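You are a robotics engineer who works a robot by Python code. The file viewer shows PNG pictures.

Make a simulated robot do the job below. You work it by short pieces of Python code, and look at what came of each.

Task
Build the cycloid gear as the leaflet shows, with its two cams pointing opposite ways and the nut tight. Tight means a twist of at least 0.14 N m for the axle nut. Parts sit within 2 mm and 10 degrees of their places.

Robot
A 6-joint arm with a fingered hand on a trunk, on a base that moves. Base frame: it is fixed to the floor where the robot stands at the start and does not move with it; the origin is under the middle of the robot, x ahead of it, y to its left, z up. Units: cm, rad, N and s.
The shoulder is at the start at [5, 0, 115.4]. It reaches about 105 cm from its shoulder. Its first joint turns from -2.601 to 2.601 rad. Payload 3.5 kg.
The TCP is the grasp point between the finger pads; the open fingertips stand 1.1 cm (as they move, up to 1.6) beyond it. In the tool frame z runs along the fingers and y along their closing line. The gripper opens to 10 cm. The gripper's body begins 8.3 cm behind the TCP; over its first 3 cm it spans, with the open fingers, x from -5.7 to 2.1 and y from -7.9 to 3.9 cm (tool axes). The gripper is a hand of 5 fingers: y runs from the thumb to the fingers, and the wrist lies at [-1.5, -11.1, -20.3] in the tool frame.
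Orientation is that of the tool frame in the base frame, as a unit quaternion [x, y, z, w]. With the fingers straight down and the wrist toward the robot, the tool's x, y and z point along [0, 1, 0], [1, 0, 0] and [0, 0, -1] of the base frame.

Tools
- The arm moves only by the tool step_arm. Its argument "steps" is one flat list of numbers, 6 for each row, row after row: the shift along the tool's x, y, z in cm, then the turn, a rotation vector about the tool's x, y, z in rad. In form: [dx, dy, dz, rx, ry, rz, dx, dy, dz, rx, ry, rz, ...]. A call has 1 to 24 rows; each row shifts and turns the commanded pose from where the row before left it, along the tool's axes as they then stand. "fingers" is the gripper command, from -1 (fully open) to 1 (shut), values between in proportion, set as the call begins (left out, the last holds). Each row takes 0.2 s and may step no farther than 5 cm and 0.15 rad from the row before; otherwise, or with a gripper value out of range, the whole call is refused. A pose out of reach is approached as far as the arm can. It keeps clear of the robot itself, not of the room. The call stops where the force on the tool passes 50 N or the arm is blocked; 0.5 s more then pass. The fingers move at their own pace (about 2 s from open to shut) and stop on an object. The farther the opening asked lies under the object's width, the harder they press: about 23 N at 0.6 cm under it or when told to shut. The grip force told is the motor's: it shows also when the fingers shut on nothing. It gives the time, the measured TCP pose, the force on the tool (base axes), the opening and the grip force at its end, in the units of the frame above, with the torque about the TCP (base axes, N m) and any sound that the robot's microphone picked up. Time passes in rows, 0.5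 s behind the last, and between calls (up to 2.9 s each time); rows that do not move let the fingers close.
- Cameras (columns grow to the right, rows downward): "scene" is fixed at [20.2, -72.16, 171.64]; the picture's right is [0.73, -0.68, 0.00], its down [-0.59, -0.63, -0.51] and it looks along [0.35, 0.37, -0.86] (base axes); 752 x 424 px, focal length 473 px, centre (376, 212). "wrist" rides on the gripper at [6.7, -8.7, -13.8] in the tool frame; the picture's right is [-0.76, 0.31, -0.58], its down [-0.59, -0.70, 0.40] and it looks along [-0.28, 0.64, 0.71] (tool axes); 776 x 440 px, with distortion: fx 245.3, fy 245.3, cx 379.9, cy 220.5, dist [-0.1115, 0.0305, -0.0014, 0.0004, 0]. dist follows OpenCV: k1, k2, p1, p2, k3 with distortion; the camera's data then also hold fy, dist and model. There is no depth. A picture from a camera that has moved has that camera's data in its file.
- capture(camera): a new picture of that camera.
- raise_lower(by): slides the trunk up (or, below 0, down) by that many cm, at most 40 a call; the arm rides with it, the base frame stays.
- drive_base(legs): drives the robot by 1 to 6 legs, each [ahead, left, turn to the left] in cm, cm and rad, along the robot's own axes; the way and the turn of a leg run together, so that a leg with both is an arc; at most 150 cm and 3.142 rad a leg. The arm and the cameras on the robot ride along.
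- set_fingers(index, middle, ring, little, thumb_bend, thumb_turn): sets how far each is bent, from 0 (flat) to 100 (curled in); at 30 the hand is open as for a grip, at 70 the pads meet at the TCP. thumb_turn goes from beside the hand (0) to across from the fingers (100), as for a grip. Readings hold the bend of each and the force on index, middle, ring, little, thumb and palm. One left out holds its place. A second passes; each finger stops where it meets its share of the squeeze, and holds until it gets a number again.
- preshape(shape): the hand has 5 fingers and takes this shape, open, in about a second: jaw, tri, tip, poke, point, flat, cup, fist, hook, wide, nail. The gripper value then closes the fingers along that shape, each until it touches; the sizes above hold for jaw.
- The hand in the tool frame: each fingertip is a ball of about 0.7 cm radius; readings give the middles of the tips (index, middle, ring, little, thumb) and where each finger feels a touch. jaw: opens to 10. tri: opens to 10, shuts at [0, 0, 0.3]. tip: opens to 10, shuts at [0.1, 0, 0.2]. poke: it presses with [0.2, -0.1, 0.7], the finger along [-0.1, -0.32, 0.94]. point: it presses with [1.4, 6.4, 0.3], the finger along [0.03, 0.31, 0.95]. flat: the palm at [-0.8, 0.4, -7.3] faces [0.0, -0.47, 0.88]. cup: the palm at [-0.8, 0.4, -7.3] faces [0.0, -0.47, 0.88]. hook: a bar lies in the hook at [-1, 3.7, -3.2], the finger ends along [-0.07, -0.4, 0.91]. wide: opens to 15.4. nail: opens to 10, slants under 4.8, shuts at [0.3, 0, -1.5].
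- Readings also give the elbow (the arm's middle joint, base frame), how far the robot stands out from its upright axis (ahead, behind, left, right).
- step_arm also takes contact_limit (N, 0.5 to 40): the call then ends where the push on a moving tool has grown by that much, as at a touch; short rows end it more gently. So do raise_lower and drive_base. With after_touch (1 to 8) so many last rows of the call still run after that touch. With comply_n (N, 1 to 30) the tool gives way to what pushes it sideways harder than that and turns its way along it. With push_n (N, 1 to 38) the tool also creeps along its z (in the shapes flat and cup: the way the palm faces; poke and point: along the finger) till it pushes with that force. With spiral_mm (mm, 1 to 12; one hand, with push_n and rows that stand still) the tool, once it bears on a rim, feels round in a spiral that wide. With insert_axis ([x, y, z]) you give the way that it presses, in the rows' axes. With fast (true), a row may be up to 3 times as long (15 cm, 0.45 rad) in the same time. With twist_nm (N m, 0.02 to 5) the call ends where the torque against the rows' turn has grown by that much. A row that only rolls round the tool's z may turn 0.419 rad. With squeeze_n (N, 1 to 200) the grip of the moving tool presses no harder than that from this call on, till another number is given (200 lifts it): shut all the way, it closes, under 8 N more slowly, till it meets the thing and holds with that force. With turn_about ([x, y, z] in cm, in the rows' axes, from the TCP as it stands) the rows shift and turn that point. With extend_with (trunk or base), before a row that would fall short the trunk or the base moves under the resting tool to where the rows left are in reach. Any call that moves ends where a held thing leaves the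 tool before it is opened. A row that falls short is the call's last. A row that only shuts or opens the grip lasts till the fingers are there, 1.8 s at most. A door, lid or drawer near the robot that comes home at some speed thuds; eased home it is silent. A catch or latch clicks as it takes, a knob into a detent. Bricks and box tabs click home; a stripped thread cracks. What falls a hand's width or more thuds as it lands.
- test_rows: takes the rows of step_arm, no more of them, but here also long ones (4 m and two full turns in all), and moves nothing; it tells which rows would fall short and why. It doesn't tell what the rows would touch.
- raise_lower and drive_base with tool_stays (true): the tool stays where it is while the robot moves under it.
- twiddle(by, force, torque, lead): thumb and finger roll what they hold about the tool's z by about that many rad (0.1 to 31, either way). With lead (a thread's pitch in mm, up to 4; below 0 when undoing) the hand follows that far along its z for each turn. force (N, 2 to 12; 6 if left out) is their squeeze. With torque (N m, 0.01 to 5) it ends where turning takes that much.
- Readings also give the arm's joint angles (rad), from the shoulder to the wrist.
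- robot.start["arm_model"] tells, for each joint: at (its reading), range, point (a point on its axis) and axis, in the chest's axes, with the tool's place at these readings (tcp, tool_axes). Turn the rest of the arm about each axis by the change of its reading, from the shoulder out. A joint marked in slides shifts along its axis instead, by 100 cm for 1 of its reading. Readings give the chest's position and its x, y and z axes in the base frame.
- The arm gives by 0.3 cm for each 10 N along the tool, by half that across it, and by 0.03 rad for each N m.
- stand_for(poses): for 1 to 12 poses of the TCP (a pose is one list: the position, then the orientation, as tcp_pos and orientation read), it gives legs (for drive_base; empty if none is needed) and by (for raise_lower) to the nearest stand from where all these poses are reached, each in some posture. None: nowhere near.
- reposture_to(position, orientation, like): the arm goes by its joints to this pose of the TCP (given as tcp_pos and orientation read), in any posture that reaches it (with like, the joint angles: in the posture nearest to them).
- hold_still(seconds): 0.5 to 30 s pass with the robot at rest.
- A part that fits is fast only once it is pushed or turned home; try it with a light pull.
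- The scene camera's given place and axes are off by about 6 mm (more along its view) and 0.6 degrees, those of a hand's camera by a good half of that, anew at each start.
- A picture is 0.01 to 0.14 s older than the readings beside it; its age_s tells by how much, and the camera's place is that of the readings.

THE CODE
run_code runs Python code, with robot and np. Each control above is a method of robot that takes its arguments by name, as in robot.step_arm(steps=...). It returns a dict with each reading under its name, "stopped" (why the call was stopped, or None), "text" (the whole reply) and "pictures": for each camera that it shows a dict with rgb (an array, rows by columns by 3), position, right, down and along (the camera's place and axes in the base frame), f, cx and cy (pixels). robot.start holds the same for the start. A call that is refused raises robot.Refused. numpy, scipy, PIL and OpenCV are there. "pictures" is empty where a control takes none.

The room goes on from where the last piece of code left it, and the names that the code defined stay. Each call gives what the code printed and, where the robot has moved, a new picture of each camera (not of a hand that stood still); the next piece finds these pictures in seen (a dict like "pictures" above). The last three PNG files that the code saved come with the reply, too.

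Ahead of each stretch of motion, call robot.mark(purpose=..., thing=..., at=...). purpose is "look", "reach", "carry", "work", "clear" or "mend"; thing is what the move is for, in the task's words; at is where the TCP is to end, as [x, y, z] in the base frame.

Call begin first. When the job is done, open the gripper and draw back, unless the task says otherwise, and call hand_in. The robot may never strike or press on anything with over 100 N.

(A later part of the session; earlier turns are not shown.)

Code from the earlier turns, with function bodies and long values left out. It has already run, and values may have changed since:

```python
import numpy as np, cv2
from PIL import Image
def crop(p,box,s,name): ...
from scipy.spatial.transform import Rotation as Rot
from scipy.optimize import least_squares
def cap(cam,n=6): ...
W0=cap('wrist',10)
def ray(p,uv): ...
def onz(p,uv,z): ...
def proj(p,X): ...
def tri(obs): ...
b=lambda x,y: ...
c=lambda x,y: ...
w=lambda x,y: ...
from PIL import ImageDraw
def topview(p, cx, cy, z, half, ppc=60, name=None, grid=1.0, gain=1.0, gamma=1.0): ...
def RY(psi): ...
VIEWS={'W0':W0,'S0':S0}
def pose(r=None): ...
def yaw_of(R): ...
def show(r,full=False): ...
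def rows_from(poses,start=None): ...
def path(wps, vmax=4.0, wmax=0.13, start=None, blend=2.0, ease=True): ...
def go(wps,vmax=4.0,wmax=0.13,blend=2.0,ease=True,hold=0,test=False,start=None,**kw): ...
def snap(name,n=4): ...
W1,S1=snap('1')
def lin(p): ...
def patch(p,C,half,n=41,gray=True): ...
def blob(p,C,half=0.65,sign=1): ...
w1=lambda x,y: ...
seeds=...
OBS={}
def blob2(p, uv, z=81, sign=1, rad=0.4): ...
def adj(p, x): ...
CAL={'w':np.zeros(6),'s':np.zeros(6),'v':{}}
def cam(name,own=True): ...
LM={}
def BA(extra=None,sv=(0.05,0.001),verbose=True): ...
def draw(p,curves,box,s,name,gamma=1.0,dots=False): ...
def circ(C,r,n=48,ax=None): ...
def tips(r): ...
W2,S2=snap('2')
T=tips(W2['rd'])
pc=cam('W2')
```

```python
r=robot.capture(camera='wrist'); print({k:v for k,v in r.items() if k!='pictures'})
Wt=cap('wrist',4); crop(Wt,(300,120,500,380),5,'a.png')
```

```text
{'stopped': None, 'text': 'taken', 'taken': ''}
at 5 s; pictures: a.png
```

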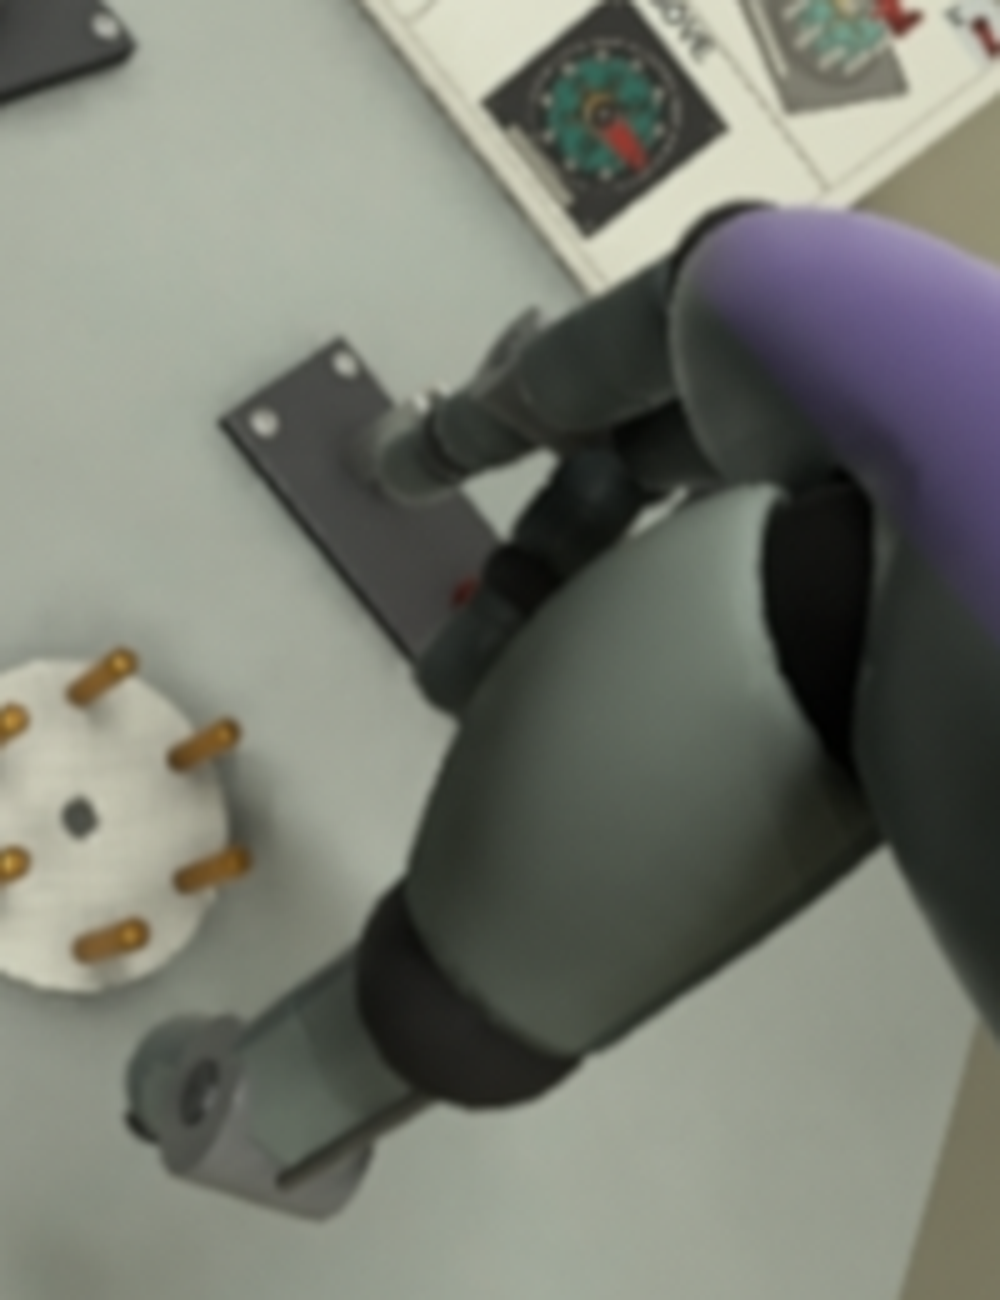

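```python
TIPOBS=[('W2',0,np.array([300+415/5,120+465/5])),('W2',4,np.array([300+187/5,120+1075/5])),('W2',1,np.array([300+460/5,120+672/5])),
        ('W1',0,np.array([300+540/6,180+192/6])),('W1',4,np.array([300+205/6,180+1000/6]))]
TIPS={'sig':1.2}
def extra1(L,cw,cs):
    r=[]
    for v,i,uv in TIPOBS: r+=list((proj(adj(VIEWS[v],cw),tips(VIEWS[v]['rd'])[i])-uv)/TIPS['sig'])
    return r
OBS['bBR'].update(W0=seeds['bBR']['W0']+[.1,.1],W1=seeds['bBR']['W1']+[.1,.3]); OBS['dBR'].update(W0=seeds['dBR']['W0']+[.1,.1],W1=seeds['dBR']['W1']+[.1,.2])
BA(extra1); print(np.round(extra1(LM,CAL['w'],CAL['s']),1))
# carrier pins: foot and top in W1
z6=lambda x,y:np.array([265+x/6,170+y/6])
feet=[z6(306,532),z6(426,611),z6(433,758),z6(313,842),z6(177,763),z6(177,600)]
tops=[z6(355,496),z6(482,580),z6(491,735),z6(369,822),z6(224,736),z6(224,564)]
c6=[c(228,372),c(294,427),c(277,511),c(191,538),c(126,479),c(145,395)]
w6=[w(686,893),w(754,938),w(765,1008),w(703,1039),w(628,992),w(622,915)]
P=np.array([tri([(cam('W1'),tops[i]),(cam('S0'),c6[i]),(cam('W0'),w6[i])])[0] for i in range(6)]); print(P.round(2),P.mean(0))
def f(x):
    a=x[2]-np.arange(6)*np.pi/3; F=np.c_[x[0]+x[3]*np.cos(a),x[1]+x[3]*np.sin(a),np.full(6,x[4])]; Tt=F.copy(); Tt[:,2]=x[5]
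    return np.r_[(proj(cam('W1'),F)-feet).ravel(),(proj(cam('W1'),Tt)-tops).ravel(),(proj(cam('S0'),Tt)-c6).ravel(),(proj(cam('W0'),Tt)-w6).ravel()]
s=least_squares(f,[42.5,-51.8,0.6,2.9,80.8,83.5]); print(s.x,np.degrees(s.x[2]),np.abs(s.fun).max()); CAR=s.x
draw(cam('W1'),[circ([CAR[0],CAR[1],CAR[4]],3.7),circ([CAR[0],CAR[1],CAR[4]],0.42),(circ([CAR[0],CAR[1],CAR[4]-0.6],3.7),(0,0,255))],(275,240,360,330),12,'a.png')
draw(cam('S0'),[circ([CAR[0],CAR[1],CAR[4]],3.7),circ([CAR[0],CAR[1],CAR[4]],0.42),(circ([CAR[0],CAR[1],CAR[4]-0.6],3.7),(0,0,255))],(355,290,415,350),14,'b.png')
draw(cam('W0'),[circ([CAR[0],CAR[1],CAR[4]],3.7),circ([CAR[0],CAR[1],CAR[4]],0.42),(circ([CAR[0],CAR[1],CAR[4]-0.6],3.7),(0,0,255))],(285,170,345,230),14,'c.png')
```

```text
S0 n 11 rms 0.06 {}
W0 n 8 rms 0.09 {}
W1 n 8 rms 0.05 {}
wrist [ 0.396   0.207  -0.1564  0.0007  0.0067  0.0009] +- [0.067  0.0777 0.1323 0.003  0.003  0.003 ]
scene [ 0.3493  0.0089 -0.7821  0.008   0.0029 -0.0124]
W0 [ 0.0139 -0.0237  0.0007  0.0001  0.0007  0.0004]
W1 [-0.0195  0.0224 -0.0018 -0.     -0.0005 -0.0003]
bFL [ 53.06 -22.71  81.06] [0.2  0.17 0.21]
bFR [ 49.91 -35.61  81.05] [0.16 0.12 0.21]
bBR [ 62.82 -38.73  81.05] [0.22 0.14 0.21]
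bBL [ 65.99 -25.8   81.05] [0.25 0.18 0.21]
dFR [ 62.13 -15.25  80.63] [0.25 0.22 0.21]
dBR [ 73.08 -17.93  80.62] [0.29 0.22 0.21]
dBL [78.86  5.79 80.62] [0.39 0.35 0.21]
cFL [ 55.22 -50.11  80.62] [0.18 0.12 0.21]
cBL [ 59.3  -51.11  80.63] [0.2  0.13 0.21]
cFR [ 52.06 -63.02  80.62] [0.18 0.14 0.21]
hole [ 42.57 -51.91  80.72] [0.13 0.1  0.21]
[-0.6  0.1  0.7  0.7 -0.3 -1.   0.4  0.1  0.1  0.1]
[[ 44.95 -50.27  83.13]
 [ 45.23 -53.12  83.17]
 [ 42.88 -54.77  83.2 ]
 [ 40.25 -53.59  83.21]
 [ 40.02 -50.73  83.13]
 [ 42.35 -49.06  83.23]] [ 42.6126423  -51.92264781  83.17934084]
[ 42.59477007 -51.92490501   0.61577536   2.8744888   80.80227867  83.20129301] 35.28132951439194 0.4153814354139058
at 5 s; pictures: a.png, b.png, c.png
```

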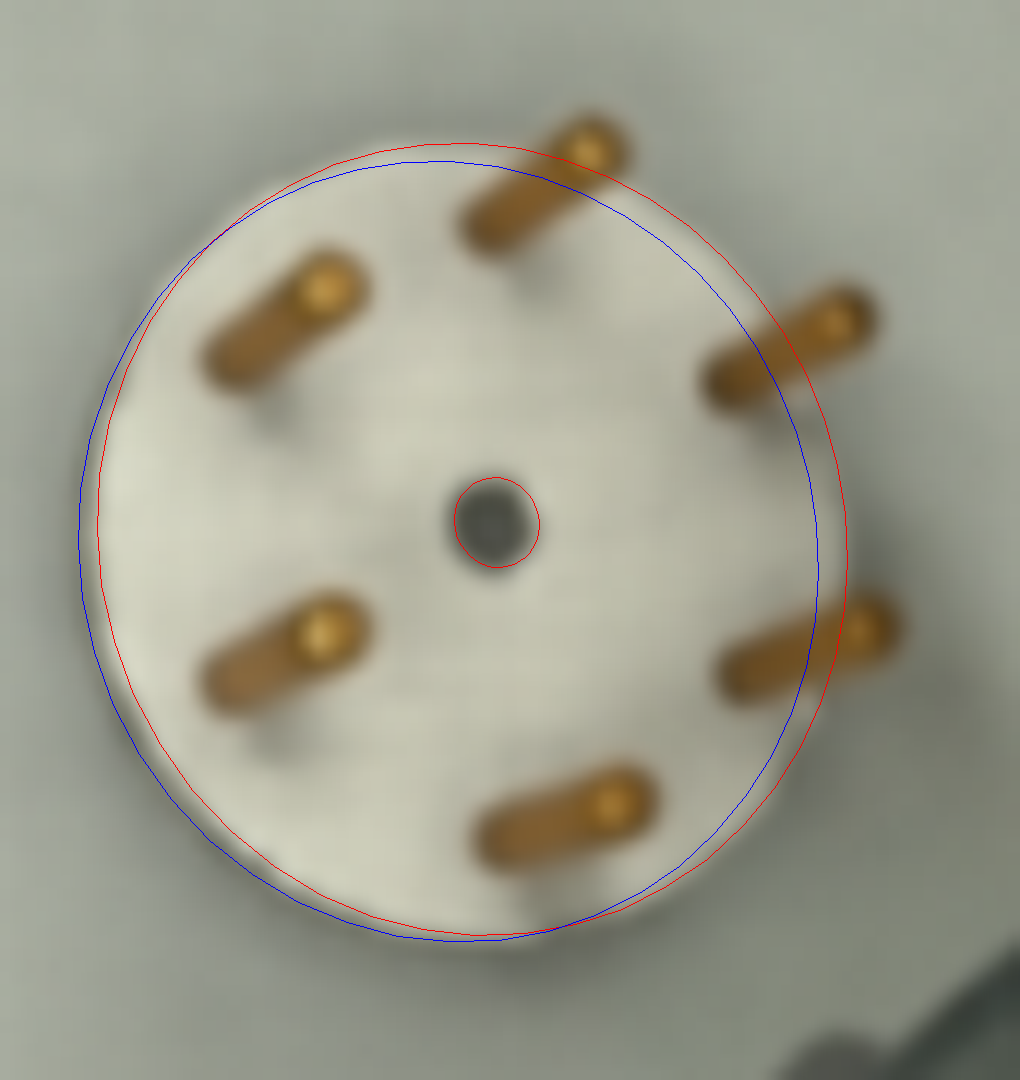

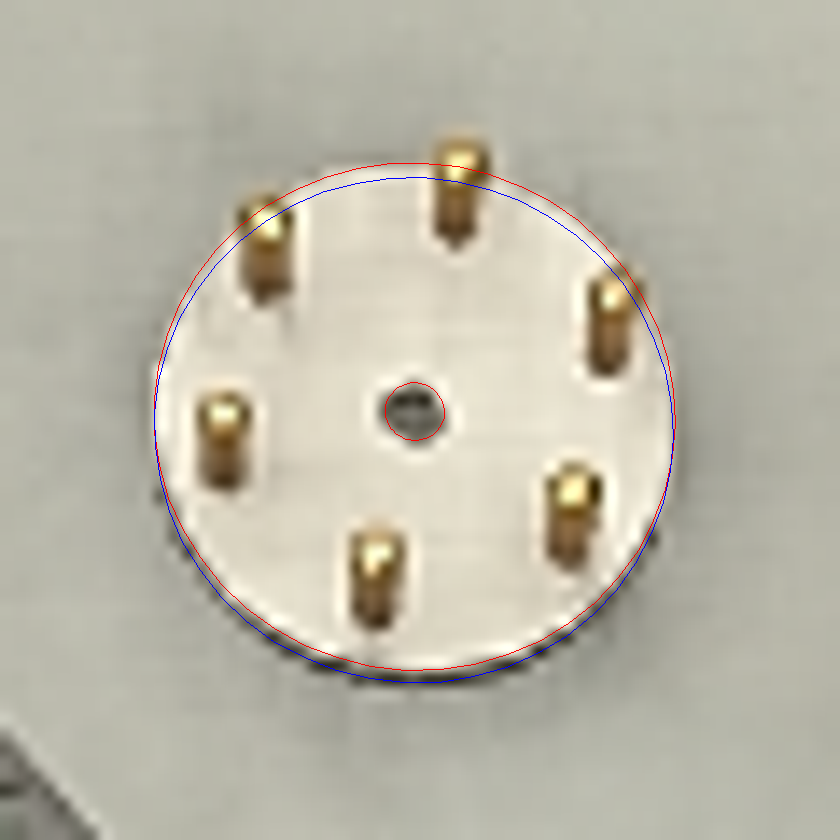

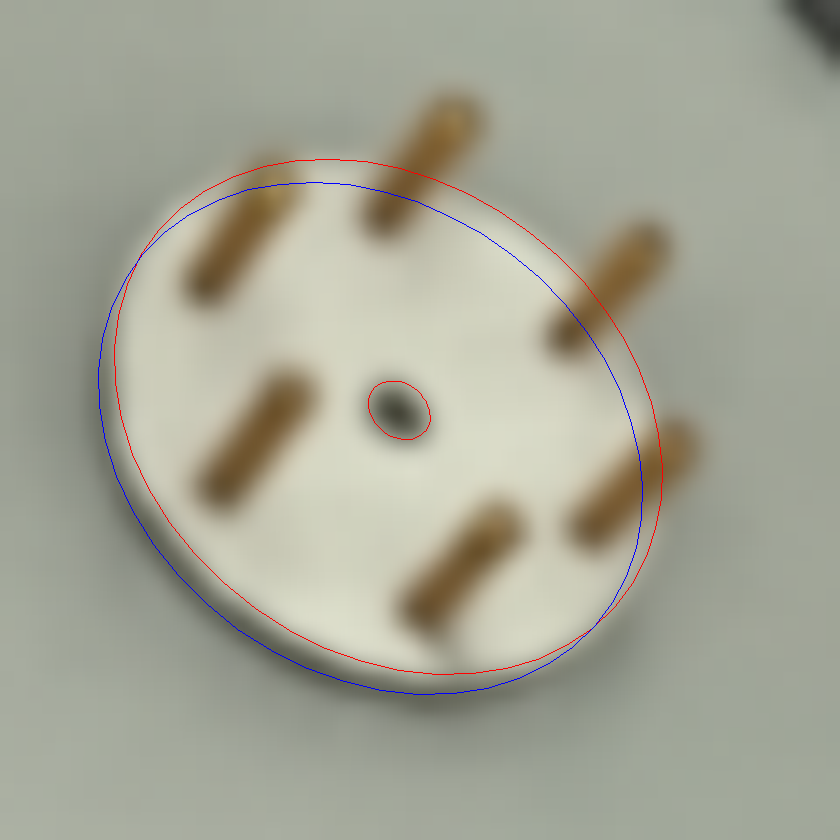

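```python
def tcp_for(point,R,off): return np.array(point,float)-R@np.array(off,float)
Rg=RY(1.7); pg=tcp_for([42.58,-51.93,86.0],Rg,[0.37,-0.1,0])
robot.mark(purpose='reach',thing='output plate with six pins',at=[float(pg[0]),float(pg[1]),81.1])
r=go([(pg,Rg)],vmax=0.6,squeeze_n=8); print(r['bend'],r['fingertips'],pg)
W3,S3=snap('3')
T=tips(W3['rd']); pc=cam('W3')
draw(pc,[circ(t,0.7,ax=t-pc['position']) for t in T]+[circ([CAR[0],CAR[1],80.68],3.7),circ([CAR[0],CAR[1],80.68],0.42)],(270,120,470,380),5,'a.png',gamma=0.8)
crop(S3,(330,240,470,360),8,'b.png')
```

```text
t 8.3 tcp [ 42.83 -52.44  86.05] yaw 1.78 z-axis [ 0.0028  0.     -1.    ] F [0.0, -0.3, 0.1] M [0.04, -0.01, 0.02] open 8.7 grip 0.1 ff [0.0, 0.0, 0.1, 0.0, 0.0, 0.0] STOP: None
    joints allow a turn about the tool's z of [3.491, -1.571]
[35.0, 19.0, 28.0, 44.0, 35.0, 98.0] [[0.66, 4.99, 0.23], [-1.1, 7.58, -0.6], [-2.96, 6.25, -0.89], [-4.46, 4.27, -1.98], [0.09, -5.18, 0.32]] [ 42.6909325  -52.29687052  86.        ]
at 8 s; pictures: scene, wrist, a.png, b.png
```

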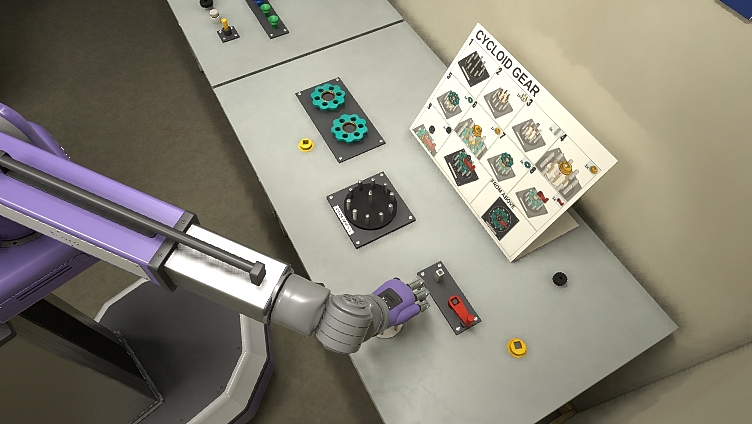

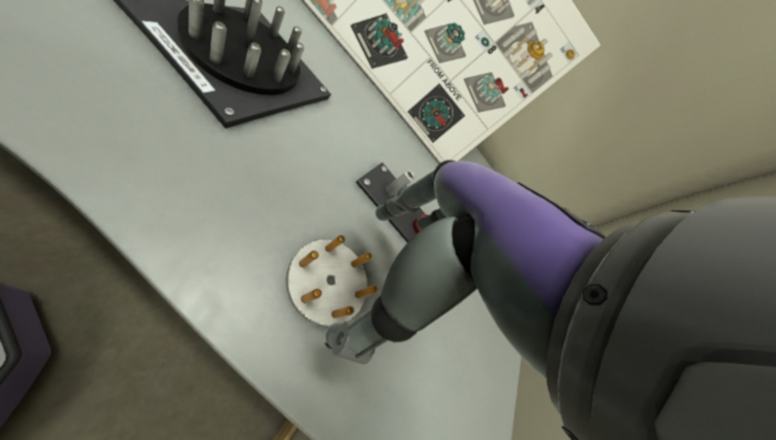

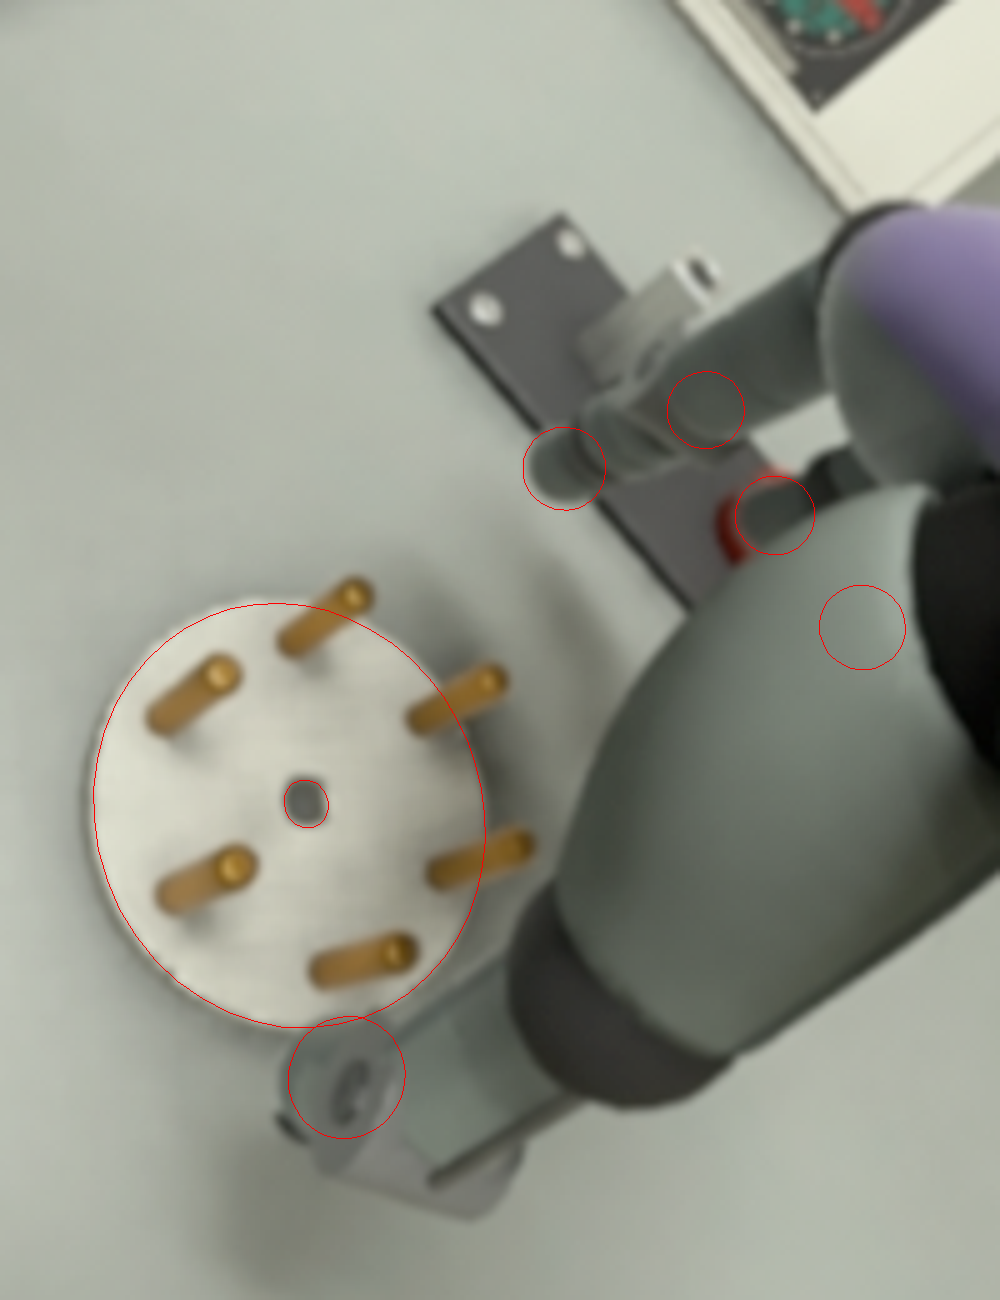

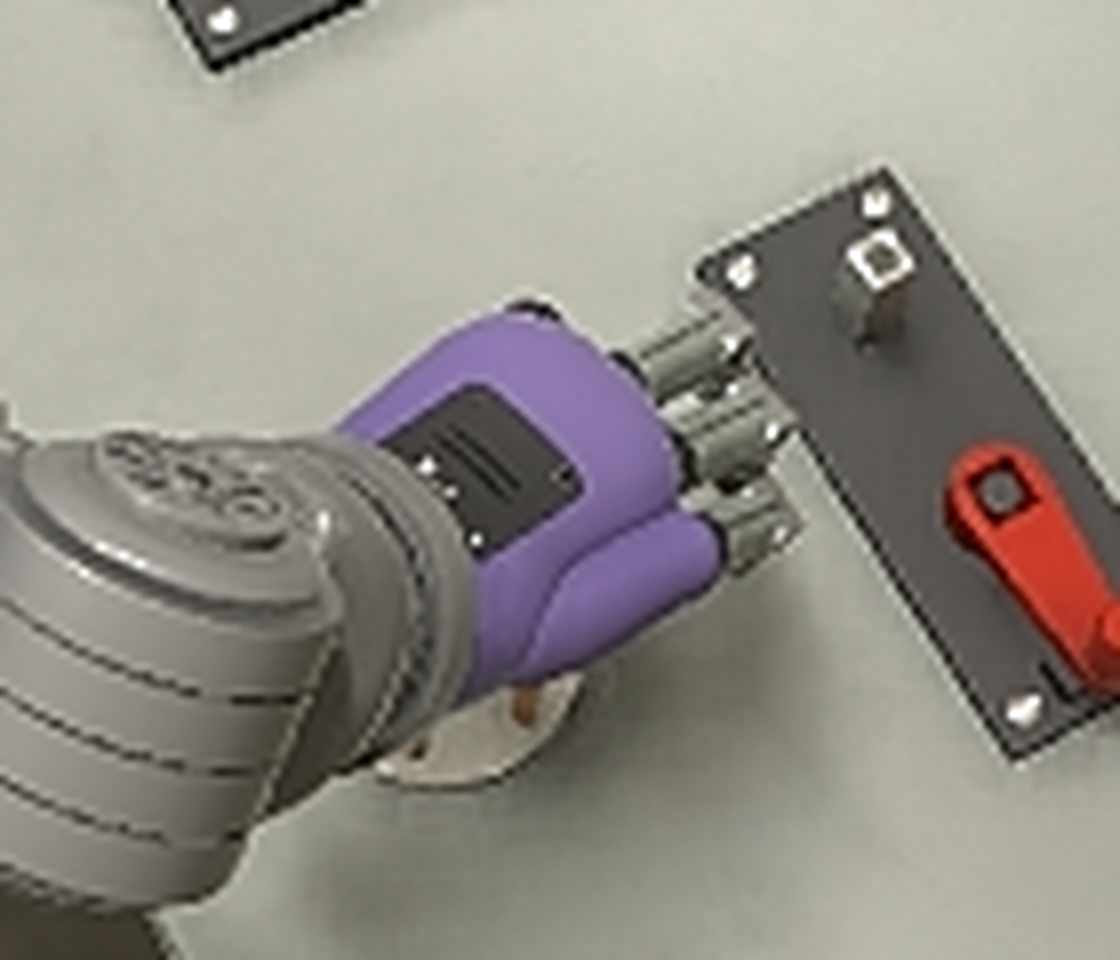

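```python
pg=tcp_for([42.58,-51.92,82.2],Rg,[0.37,-0.1,0])
p0,_=pose()
ps=[(p0+(pg-p0)*t,Rg) for t in (0.2,0.5,0.8,1.0)]+[(pg-[0,0,0.15*i],Rg) for i in range(1,12)]
r=show(robot.step_arm(steps=rows_from(ps),contact_limit=2.0),True)
W4,S4=snap('4')
T=tips(W4['rd']); pc=cam('W4')
draw(pc,[circ(t,0.7,ax=t-pc['position']) for t in T]+[circ([CAR[0],CAR[1],80.68],3.7),circ([CAR[0],CAR[1],80.68],0.42)],(280,140,460,380),5,'a.png',gamma=0.8)
```

```text
time_s: 12.8
tcp_pos: [42.52, -52.2, 80.73]
orientation: [0.697, 0.717, -0.003, -0.003]
wrist_force: [-0.4, 0.9, 2.5]
moment: [-0.01, 0.05, -0.06]
opening: 10.15
finger_force: 1.4
shape: fingers
bend: [35.0, 5.0, 7.0, 15.0, 23.0, 99.0]
finger forces: [1.3, 0.0, 0.0, 0.0, 1.2, 0.0]
fingertips: [[0.66, 4.99, 0.23], [-1.08, 9.6, -1.71], [-3.21, 8.71, -2.12], [-5.07, 6.55, -3.21], [-0.26, -6.6, 0.23]]
touch: [[0.64, 5.0, 0.71], -, -, -, [-0.28, -6.57, 0.76]]
joint angles: [1.112, 1.339, 0.0, 0.138, 0.641, -1.131, -1.36]
elbow: [27.05, -45.08, 103.34]
joints allow a turn about the tool's z of: [3.84, -1.92]
trunk travel left (down, up): [-64.9, 6.1]
robot x, y, heading: [-0.3, 0.32, 0.004]
stands out: [53.2, 31.0, 31.0, 58.5]
chest position: [0.01, 0.14, 115.31]
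chest axes: [[1.0, 0.0, 0.0], [0.0, 1.0, 0.0005], [0.0, -0.0005, 1.0]]
stopped in row 15: the force on the tool changed by as much as was asked; the commanded pose now lies on the row's line, as far along as the tool got
at 13 s; pictures: scene, wrist, a.png
```

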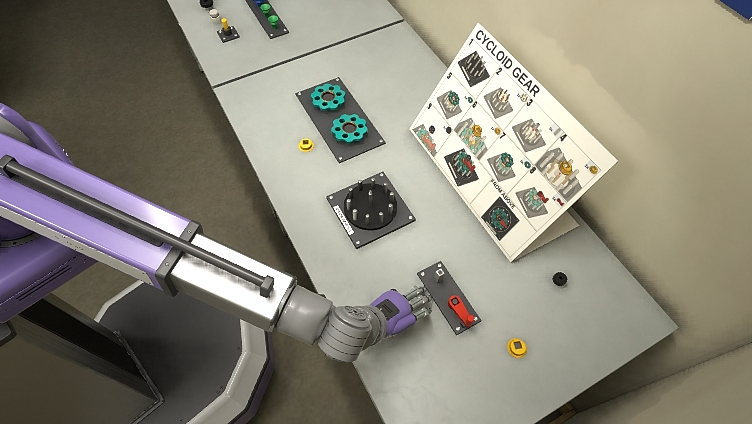

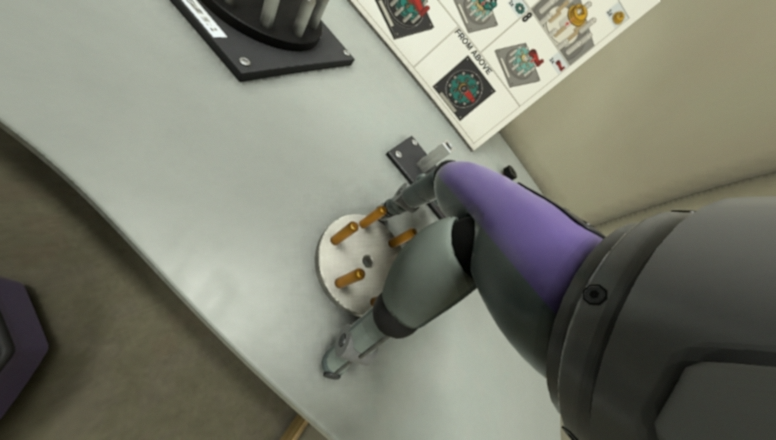

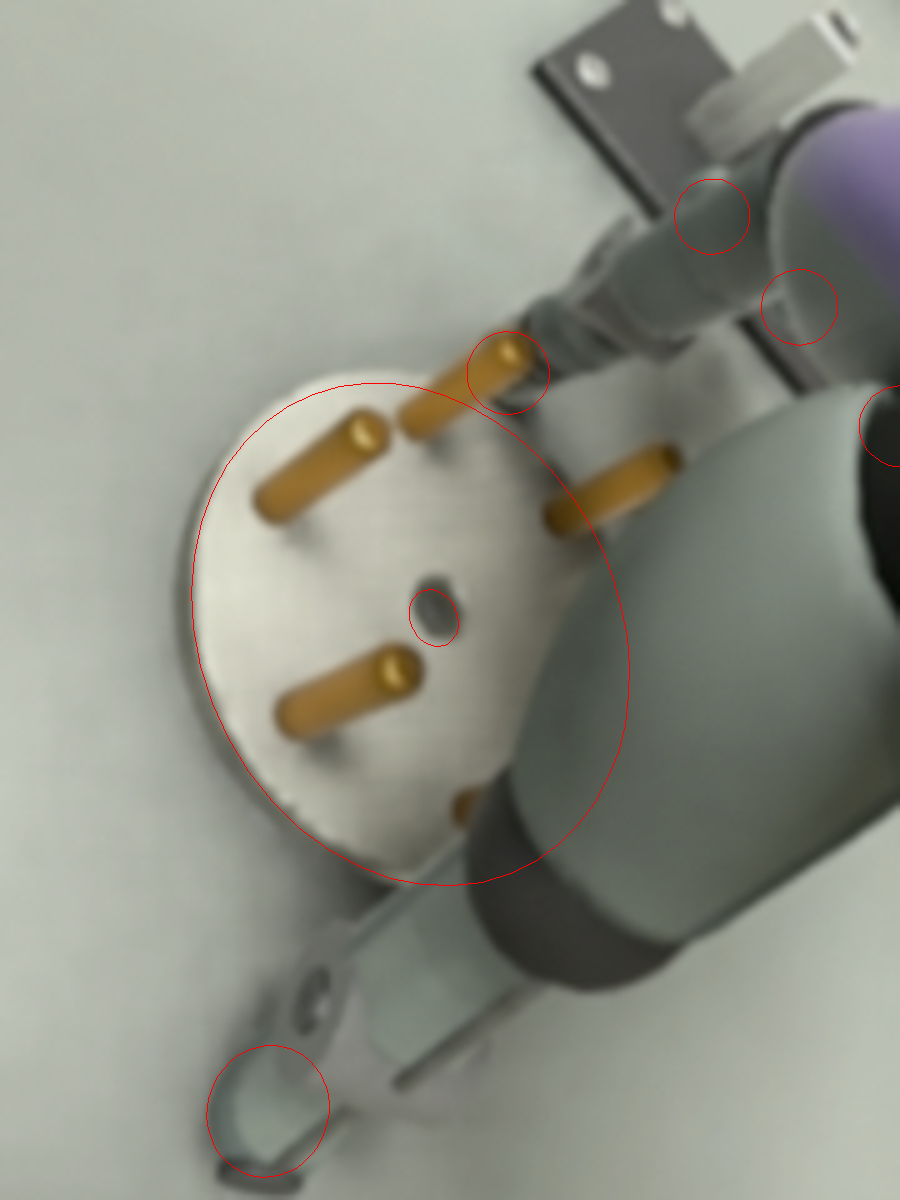

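```python
def addobs(v,keys=None,show_=True):
    p=cam(v)
    for k in (keys or [k for k in LM if len(k)==3]):
        uv=proj(p,LM[k]); d=(LM[k]-p['position'])@p['along']
        if d<5 or not(6<uv[0]<770 and 6<uv[1]<434): continue
        if v[0]=='W' and MASK[int(uv[1]),int(uv[0])]: continue
        o=blob2(p,uv,z=LM[k][2],sign=-1 if k=='hole' else 1)
        if o is None or np.linalg.norm(o-uv)>5: o=None
        if o is not None: OBS[k][v]=o
        if show_: print(v,k,uv.round(1),None if o is None else (o-uv).round(2))
MASK=np.zeros((440,776),np.uint8)
cv2.fillPoly(MASK,[np.int32([[372,210],[400,180],[445,155],[490,165],[600,220],[776,190],[776,440],[555,440],[475,300],[375,375],[318,375],[318,335],[370,300],[385,255]])],1)
addobs('W3'); addobs('W4'); addobs('W3',['hole']); addobs('W4',['hole'])
draw(cam('W4'),[LM[k] for k in LM],(200,20,480,300),4,'a.png')
BA(extra1)
```

```text
W3 bFR [229.7 112.5] [-0.33 -1.11]
W3 bBR [323.4  90.1] None
W3 bBL [257.7  13.2] None
W3 cFL [367.1 182.6] [ 0.03 -0.59]
W3 cBL [384.2 169.5] [ 0.12 -0.75]
W4 bFR [244.5  64.9] None
W4 bBR [346.   55.1] None
W4 cFL [397.5 156.3] None
W4 cBL [413.6 144.2] None
W3 hole [331.3 280.8] [-0.17 -0.69]
W4 hole [366.9 263.6] [ 1.02 -1.85]
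S0 n 11 rms 0.07 {}
W0 n 8 rms 0.09 {}
W1 n 8 rms 0.04 {}
W3 n 4 rms 0.04 {}
W4 n 1 rms 0.04 {}
wrist [ 0.3804  0.2541 -0.1466  0.0031  0.0075  0.0008] +- [0.0609 0.0733 0.132  0.0027 0.0025 0.003 ]
scene [ 0.2662  0.1208 -0.7     0.0097  0.0034 -0.0137]
W0 [ 0.0117 -0.0421  0.0078  0.0002  0.0008  0.0005]
W1 [-0.007  -0.0105 -0.0197  0.0004 -0.0005 -0.0002]
W3 [ 0.0217  0.0037  0.0205 -0.0001  0.0002 -0.0001]
W4 [-0.0316  0.0478 -0.0085 -0.0003 -0.0002  0.    ]
bFL [ 53.04 -22.72  81.17] [0.17 0.14 0.17]
bFR [ 49.91 -35.6   81.17] [0.13 0.09 0.17]
bBR [ 62.81 -38.69  81.18] [0.17 0.11 0.17]
bBL [ 65.97 -25.77  81.17] [0.21 0.15 0.17]
dFR [ 62.09 -15.26  80.77] [0.22 0.17 0.17]
dBR [ 73.05 -17.9   80.76] [0.25 0.17 0.17]
dBL [78.81  5.8  80.76] [0.35 0.28 0.17]
cFL [ 55.21 -50.07  80.76] [0.14 0.09 0.17]
cBL [ 59.3  -51.06  80.77] [0.16 0.1  0.17]
cFR [ 52.07 -62.95  80.76] [0.15 0.11 0.17]
hole [ 42.6  -51.87  80.83] [0.1  0.08 0.17]
at 13 s; pictures: a.png
```

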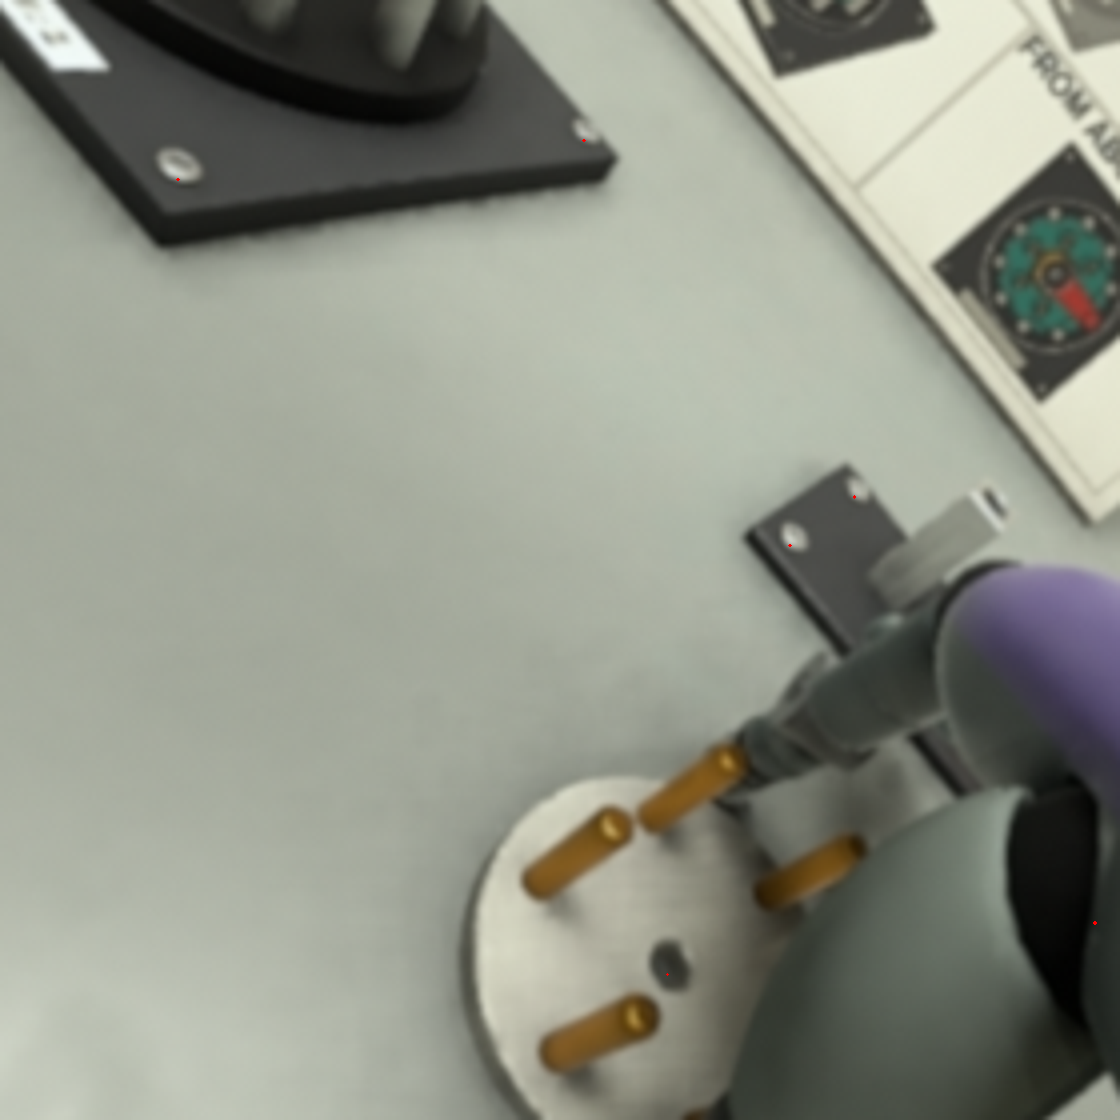

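```python
def mount(v):
    W=VIEWS[v]; p,R=pose(W['rd']); M=np.array([W['right'],W['down'],W['along']]).T
    return (R.T@(W['position']-p)).round(2),Rot.from_matrix(R.T@M).as_rotvec().round(4)
for v in('W0','W1','W2','W3','W4'): print(v,mount(v))
z4=lambda x,y:np.array([200+x/4,20+y/4])
for k,uv in {'bFR':z4(179,165),'bBR':z4(587,131),'cFL':z4(794,537),'cBL':z4(859,489)}.items():
    o=blob2(cam('W4'),uv,z=LM[k][2]); print(k,None if o is None else o-uv); OBS[k]['W4']=uv if o is None else o
BA(extra1,sv=(0.08,0.004))
```

```text
W0 (array([  6.61,  -8.92, -13.82]), array([-0.6525,  0.7928,  2.4239]))
W1 (array([  6.8 ,  -8.61, -13.74]), array([-0.6605,  0.7912,  2.4232]))
W2 (array([  6.81,  -8.61, -13.74]), array([-0.6603,  0.7911,  2.4232]))
W3 (array([  6.86,  -8.72, -13.81]), array([-0.6577,  0.795 ,  2.4214]))
W4 (array([  6.83,  -8.67, -13.96]), array([-0.6564,  0.7942,  2.4216]))
bFR [0.00313225 0.14523234]
bBR None
cFL [0.03433094 0.04536959]
cBL None
S0 n 11 rms 0.07 {}
W0 n 8 rms 0.08 {}
W1 n 8 rms 0.04 {}
W3 n 4 rms 0.04 {}
W4 n 5 rms 0.04 {}
wrist [ 0.4092  0.2186 -0.1589  0.0015  0.0055 -0.0008] +- [0.0682 0.0804 0.1319 0.0032 0.0032 0.0033]
scene [ 0.3528  0.0499 -0.4797  0.0086  0.0018 -0.014 ]
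W0 [-0.0197 -0.068   0.0087  0.0012  0.0024  0.0011]
W1 [ 0.0108  0.0019 -0.0294  0.0012 -0.0006  0.0004]
W3 [ 0.0283  0.0052 -0.0217  0.0003  0.0004 -0.    ]
W4 [-0.0305  0.0573  0.0388 -0.0012  0.0001 -0.0008]
bFL [ 52.92 -22.77  81.26] [0.19 0.16 0.18]
bFR [ 49.8  -35.61  81.26] [0.15 0.11 0.18]
bBR [ 62.65 -38.69  81.26] [0.19 0.14 0.18]
bBL [ 65.79 -25.81  81.26] [0.23 0.18 0.18]
dFR [ 61.91 -15.33  80.86] [0.25 0.2  0.18]
dBR [ 72.82 -17.97  80.85] [0.28 0.21 0.18]
dBL [78.53  5.65 80.85] [0.39 0.33 0.18]
cFL [ 55.09 -50.03  80.85] [0.15 0.11 0.18]
cBL [ 59.17 -51.01  80.86] [0.17 0.13 0.18]
cFR [ 51.98 -62.88  80.85] [0.16 0.13 0.18]
hole [ 42.53 -51.85  80.93] [0.11 0.1  0.18]
at 13 s; pictures: none, as the robot has not moved
```

```python
AM=robot.start['arm_model']
def fk(r):
    q=np.array(r['joint angles'])-AM['at']; p=np.array(AM['tcp'],float); R=np.array(AM['tool_axes'],float).T
    for i in range(6,-1,-1):
        a=np.array(AM['axis'][i],float)
        if not a.any(): continue
        a/=np.linalg.norm(a)
        if AM['slides'][i]: p=p+a*100*q[i]
        else:
            M=Rot.from_rotvec(a*q[i]).as_matrix(); o=np.array(AM['point'][i]); p=o+M@(p-o); R=M@R
    C=np.array(r['chest axes']).T; U,_,Vt=np.linalg.svd(C@R)
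    return np.array(r['chest position'])+C@p,U@Vt
MP=np.array([6.75,-8.72,-13.82]); MR=Rot.from_rotvec([-0.657,0.7935,2.4225]).as_matrix()
def tool_from_cam(W):
    M=np.array([W['right'],W['down'],W['along']]).T; U,_,Vt=np.linalg.svd(M); R=U@Vt@MR.T
    return W['position']-R@MP,R
def dr(A,B): return (Rot.from_matrix(A@B.T).as_rotvec()*1000).round(1)
for v in('W0','W1','W2','W3','W4'):
    W=VIEWS[v]; pf,Rf=fk(W['rd']); pr,Rr=pose(W['rd']); pc_,Rc=tool_from_cam(W); pb,Rb=tool_from_cam(adj(W,CAL['v'].get(v,np.zeros(6))))
    print(v,'fk',pf.round(2),'| read',(pr-pf).round(2),dr(Rr,Rf),'| pic',(pc_-pf).round(2),dr(Rc,Rf),'| BA',(pb-pf).round(2),dr(Rb,Rf))
print(robot.start['pictures']['wrist']['position'],W0['position'],seen['wrist']['position'],W4['position'])
```

```text
W0 fk [ 24.55 -56.66 102.9 ] | read [ 0.02 -0.25  0.03] [-2.5 -0.9 -0.1] | pic [-0.2  -0.34 -0.  ] [0.6 0.7 0.4] | BA [-0.12 -0.3   0.04] [-0.  -1.9 -0.6]
W1 fk [ 41.34 -51.65  92.83] | read [-0.24 -0.18  0.08] [ 2.7 -0.2  1.2] | pic [-0.16 -0.18  0.01] [ 0.2  0.4 -0.7] | BA [-0.16 -0.16  0.04] [ 1.4 -0.2 -0. ]
W2 fk [ 41.33 -51.61  92.82] | read [-0.24 -0.23  0.09] [ 1.2 -0.9 -0. ] | pic [-0.15 -0.22  0.01] [-1.2 -0.2 -1.8] | BA [-0.15 -0.22  0.01] [-1.2 -0.2 -1.8]
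W3 fk [ 42.95 -52.13  86.01] | read [-0.12 -0.31  0.04] [ 0.8 -0.3 -0.8] | pic [-0.1  -0.2   0.04] [ 0.4 -1.6 -0.2] | BA [-0.11 -0.22  0.08] [ 0.2 -2.1 -0.1]
W4 fk [ 42.58 -51.89  80.75] | read [-0.06 -0.31 -0.02] [ 0.1 -0.2 -0.8] | pic [-0.   -0.23  0.11] [ 0.3 -0.6  0.2] | BA [-0.04 -0.26  0.04] [-0.7  0.4  0. ]
[ 15.63 -50.28 116.73] [ 15.63 -50.28 116.73] [ 33.78 -45.62  94.76] [ 33.78 -45.62  94.76]
at 13 s; pictures: none, as the robot has not moved
```

```python
def sheet(items,name,cols=3):
    w_=max(i.width for i in items); h_=max(i.height for i in items); rows=(len(items)+cols-1)//cols
    I=Image.new('RGB',(w_*cols,h_*rows))
    for n,i in enumerate(items): I.paste(i,((n%cols)*w_,(n//cols)*h_))
    I.save(name)
def around(v,X,half,s,curves=(),gamma=1.0,**kw):
    p=cam(v) if isinstance(v,str) else v; u=np.round(proj(p,X)).astype(int); box=(int(u[0]-half),int(u[1]-half),int(u[0]+half),int(u[1]+half))
    im=draw(p,curves,box,s,None,gamma,**kw); ImageDraw.Draw(im).text((3,3),'%s %s x%g'%(v if isinstance(v,str) else '',box[:2],s),fill=(255,255,0)); return im
ex=(LM['bBR']-LM['bFR']); ex[2]=0; ex/=np.linalg.norm(ex); ey=np.cross([0,0,1],ex); print(np.degrees(np.arctan2(ex[1],ex[0])))
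cn=LM['bFR']-0.7*ex-0.7*ey
def box_(c,z0,z1): return [np.array([[c[0],c[1],z]+3*ex,[c[0],c[1],z],[c[0],c[1],z]+3*ey]) for z in(z0,z1)]
sheet([around(v,cn,25,10,box_(cn,81.15,80.35),gamma=0.6) for v in('W0','W1','W3','W4')],'a.png',2)
H=LM['hole']
sheet([around(v,H,70,4,[circ(H,3.7),circ(H-[0,0,.6],3.7)]) for v in('W0','W1','W3','W4')],'b.png',2)
```

```text
-13.503479279255851
at 13 s; pictures: a.png, b.png
```

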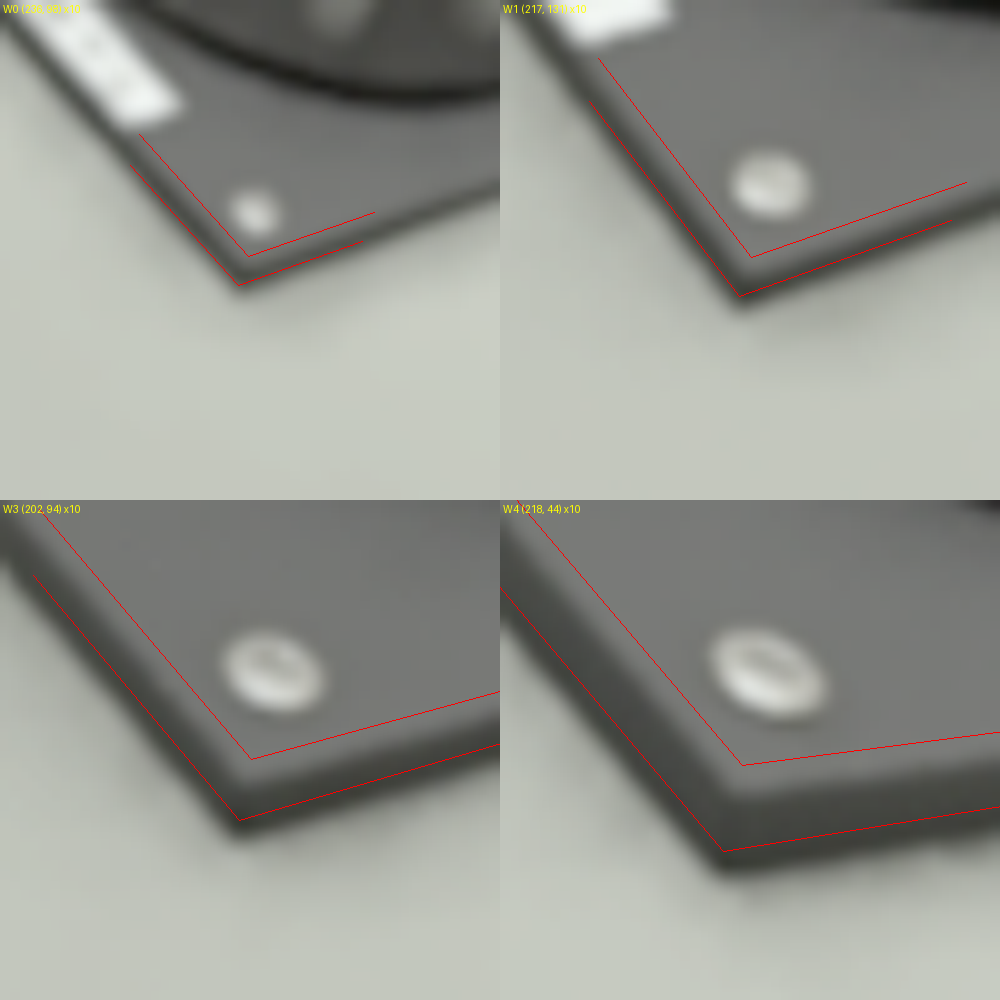

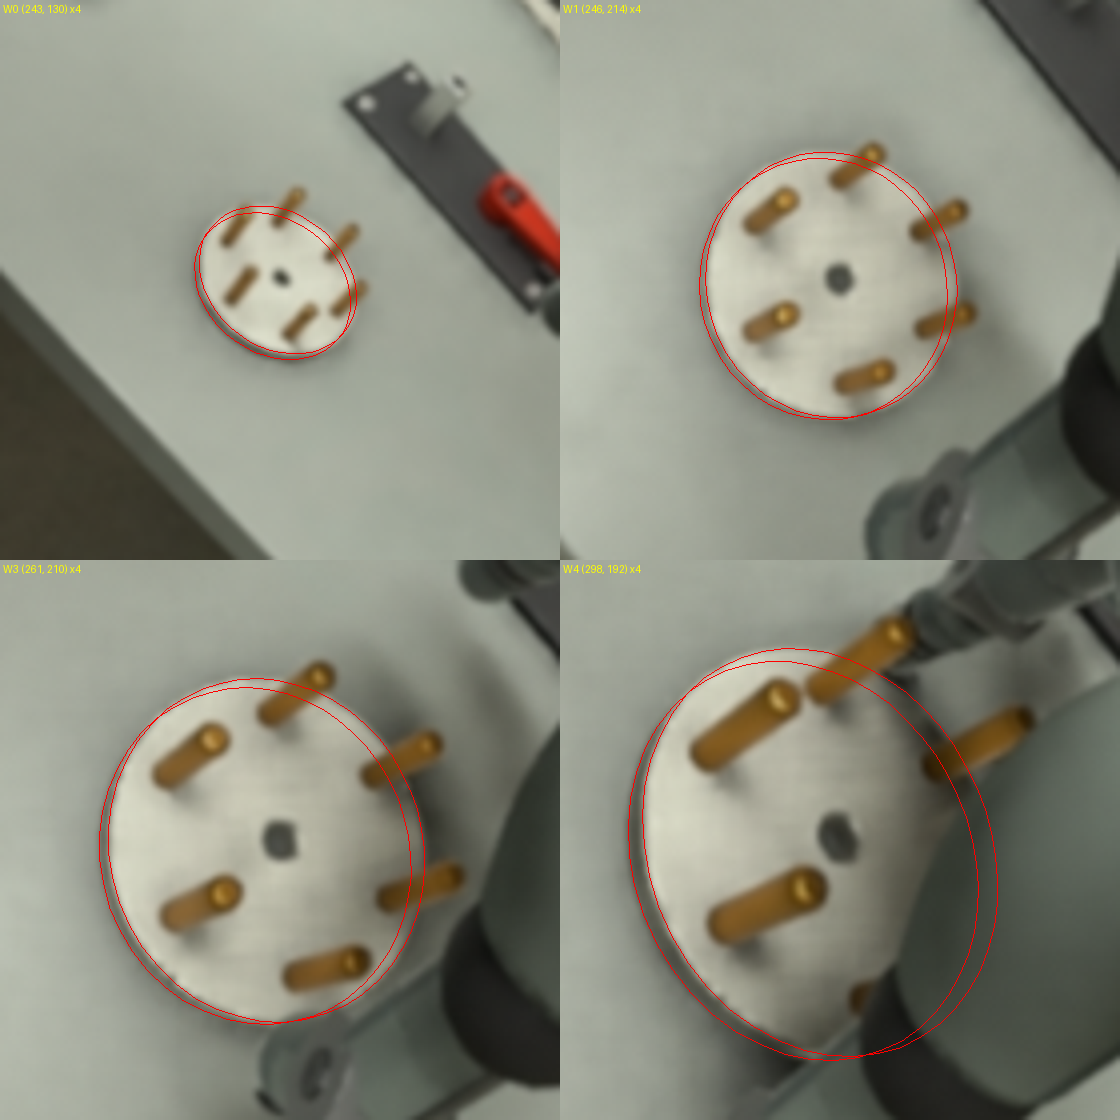

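```python
OBS['corner']={'W0':np.array([236+24.1,98+29.8]),'W1':np.array([217+24.0,131+31.4]),'W3':np.array([202+23.8,94+34.6]),'W4':np.array([218+22.2,44+38.2])}
print(tri([(cam(v),u) for v,u in OBS['corner'].items()]))
def extra2(L,cw,cs): return extra1(L,cw,cs)+[(L['corner'][2]-80.0)/0.08]
BA(extra2,sv=(0.06,0.0015)); print(np.round(extra2(LM,CAL['w'],CAL['s']),1))
W=cam('W4'); pt,Rt=tool_from_cam(adj(VIEWS['W4'],CAL['v']['W4'])); print('hole in tool frame',Rt.T@(LM['hole']-pt))
```

```text
(array([ 48.82976782, -36.2669056 ,  80.23647887]), [array([-0.2,  0. ]), array([-0.1,  0.2]), array([ 0.3, -0.1]), array([ 0.2, -0.1])])
S0 n 11 rms 0.07 {}
W0 n 9 rms 0.10 {}
W1 n 9 rms 0.04 {}
W3 n 5 rms 0.06 {}
W4 n 6 rms 0.04 {}
wrist [ 0.3857  0.268  -0.0657  0.0025  0.0063 -0.0004] +- [0.058  0.0703 0.105  0.0028 0.0026 0.0031]
scene [ 0.3662  0.101  -0.5015  0.0088  0.0021 -0.0145]
W0 [ 0.004  -0.0592 -0.      0.0005  0.0013  0.0007]
W1 [-0.0032 -0.0034 -0.04    0.0007 -0.0007 -0.0001]
W3 [ 0.0196  0.0033 -0.0065 -0.      0.0001  0.0003]
W4 [-0.0419  0.0674  0.0665 -0.001  -0.0003 -0.0006]
bFL [ 52.96 -22.77  81.15] [0.16 0.13 0.1 ]
bFR [ 49.86 -35.63  81.15] [0.11 0.1  0.1 ]
bBR [ 62.72 -38.71  81.15] [0.14 0.11 0.1 ]
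bBL [ 65.86 -25.81  81.15] [0.19 0.15 0.1 ]
dFR [ 61.97 -15.31  80.74] [0.21 0.17 0.11]
dBR [ 72.9  -17.95  80.73] [0.23 0.18 0.11]
dBL [78.62  5.7  80.73] [0.35 0.29 0.11]
cFL [ 55.16 -50.06  80.73] [0.11 0.09 0.11]
cBL [ 59.24 -51.04  80.74] [0.12 0.1  0.11]
cFR [ 52.04 -62.92  80.73] [0.12 0.1  0.11]
hole [ 42.58 -51.88  80.79] [0.09 0.07 0.12]
corner [ 48.94 -36.24  80.04] [0.11 0.1  0.08]
[-0.4 -0.1  0.6  0.8 -0.1 -1.1  0.6 -0.1 -0.   0.3  0.5]
hole in tool frame [ 0.26330674  0.04107486 -0.03000393]
at 13 s; pictures: none, as the robot has not moved
```

```python
r=show(robot.step_arm(steps=[-0.05,0.05,-0.15,0,0,0],squeeze_n=8)); print(r['bend'],r['fingertips'])
r=show(robot.set_fingers(index=60,thumb_bend=60),True)
W5,S5=snap('5')
T=tips(W5['rd']); pc=cam('W5'); H=LM['hole']
draw(pc,[circ(t,0.7,ax=t-pc['position']) for t in T]+[circ(H,3.7),circ(H,0.42)],(280,140,460,380),5,'a.png',gamma=0.8)
```

```text
t 13.8 tcp [ 42.66 -52.09  80.9 ] yaw 1.78 z-axis [-0.007  -0.0015 -1.    ] F [0.2, 0.1, -0.2] M [-0.04, -0.02, 0.0] open 9.99 grip 0.1 ff [0.1, 0.0, 0.1, 0.1, 0.0, 0.1] STOP: stopped in row 1: the held thing left the tool; the commanded pose is now the measured one
    joints allow a turn about the tool's z of [3.84, -1.92]
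    stopped in row 1 the held thing left the tool; the commanded pose is now the measured one
[35.0, 5.0, 7.0, 15.0, 22.0, 100.0] [[0.66, 4.99, 0.23], [-1.08, 9.6, -1.71], [-3.21, 8.71, -2.12], [-5.07, 6.55, -3.21], [-0.45, -6.39, 0.15]]
time_s: 15.1
tcp_pos: [42.67, -52.15, 81.15]
orientation: [0.696, 0.718, -0.004, -0.003]
wrist_force: [-1.0, 0.8, 3.4]
mean force: [-0.8, 0.31, 1.6]
moment: [-0.02, 0.11, -0.03]
opening: 7.63
finger_force: 2.0
shape: fingers
bend: [47.0, 5.0, 7.0, 15.0, 17.0, 100.0]
finger forces: [1.5, 0.1, 0.1, 0.1, 2.7, 0.2]
fingertips: [[0.69, 3.65, 0.38], [-1.08, 9.6, -1.71], [-3.21, 8.71, -2.12], [-5.07, 6.55, -3.21], [-0.54, -5.41, 0.44]]
touch: [[1.06, 3.85, 1.02], -, -, -, [-0.71, -5.42, 1.13]]
joint angles: [1.108, 1.344, 0.0, 0.138, 0.634, -1.134, -1.354]
elbow: [27.66, -45.17, 103.79]
trunk travel left (down, up): [-64.9, 6.1]
robot x, y, heading: [-0.3, 0.32, 0.004]
stands out: [53.3, 31.0, 31.0, 58.5]
chest position: [-0.0, 0.14, 115.31]
chest axes: [[1.0, 0.0, 0.0001], [0.0, 1.0, 0.0004], [-0.0001, -0.0004, 1.0]]
at 15 s; pictures: scene, wrist, a.png
```

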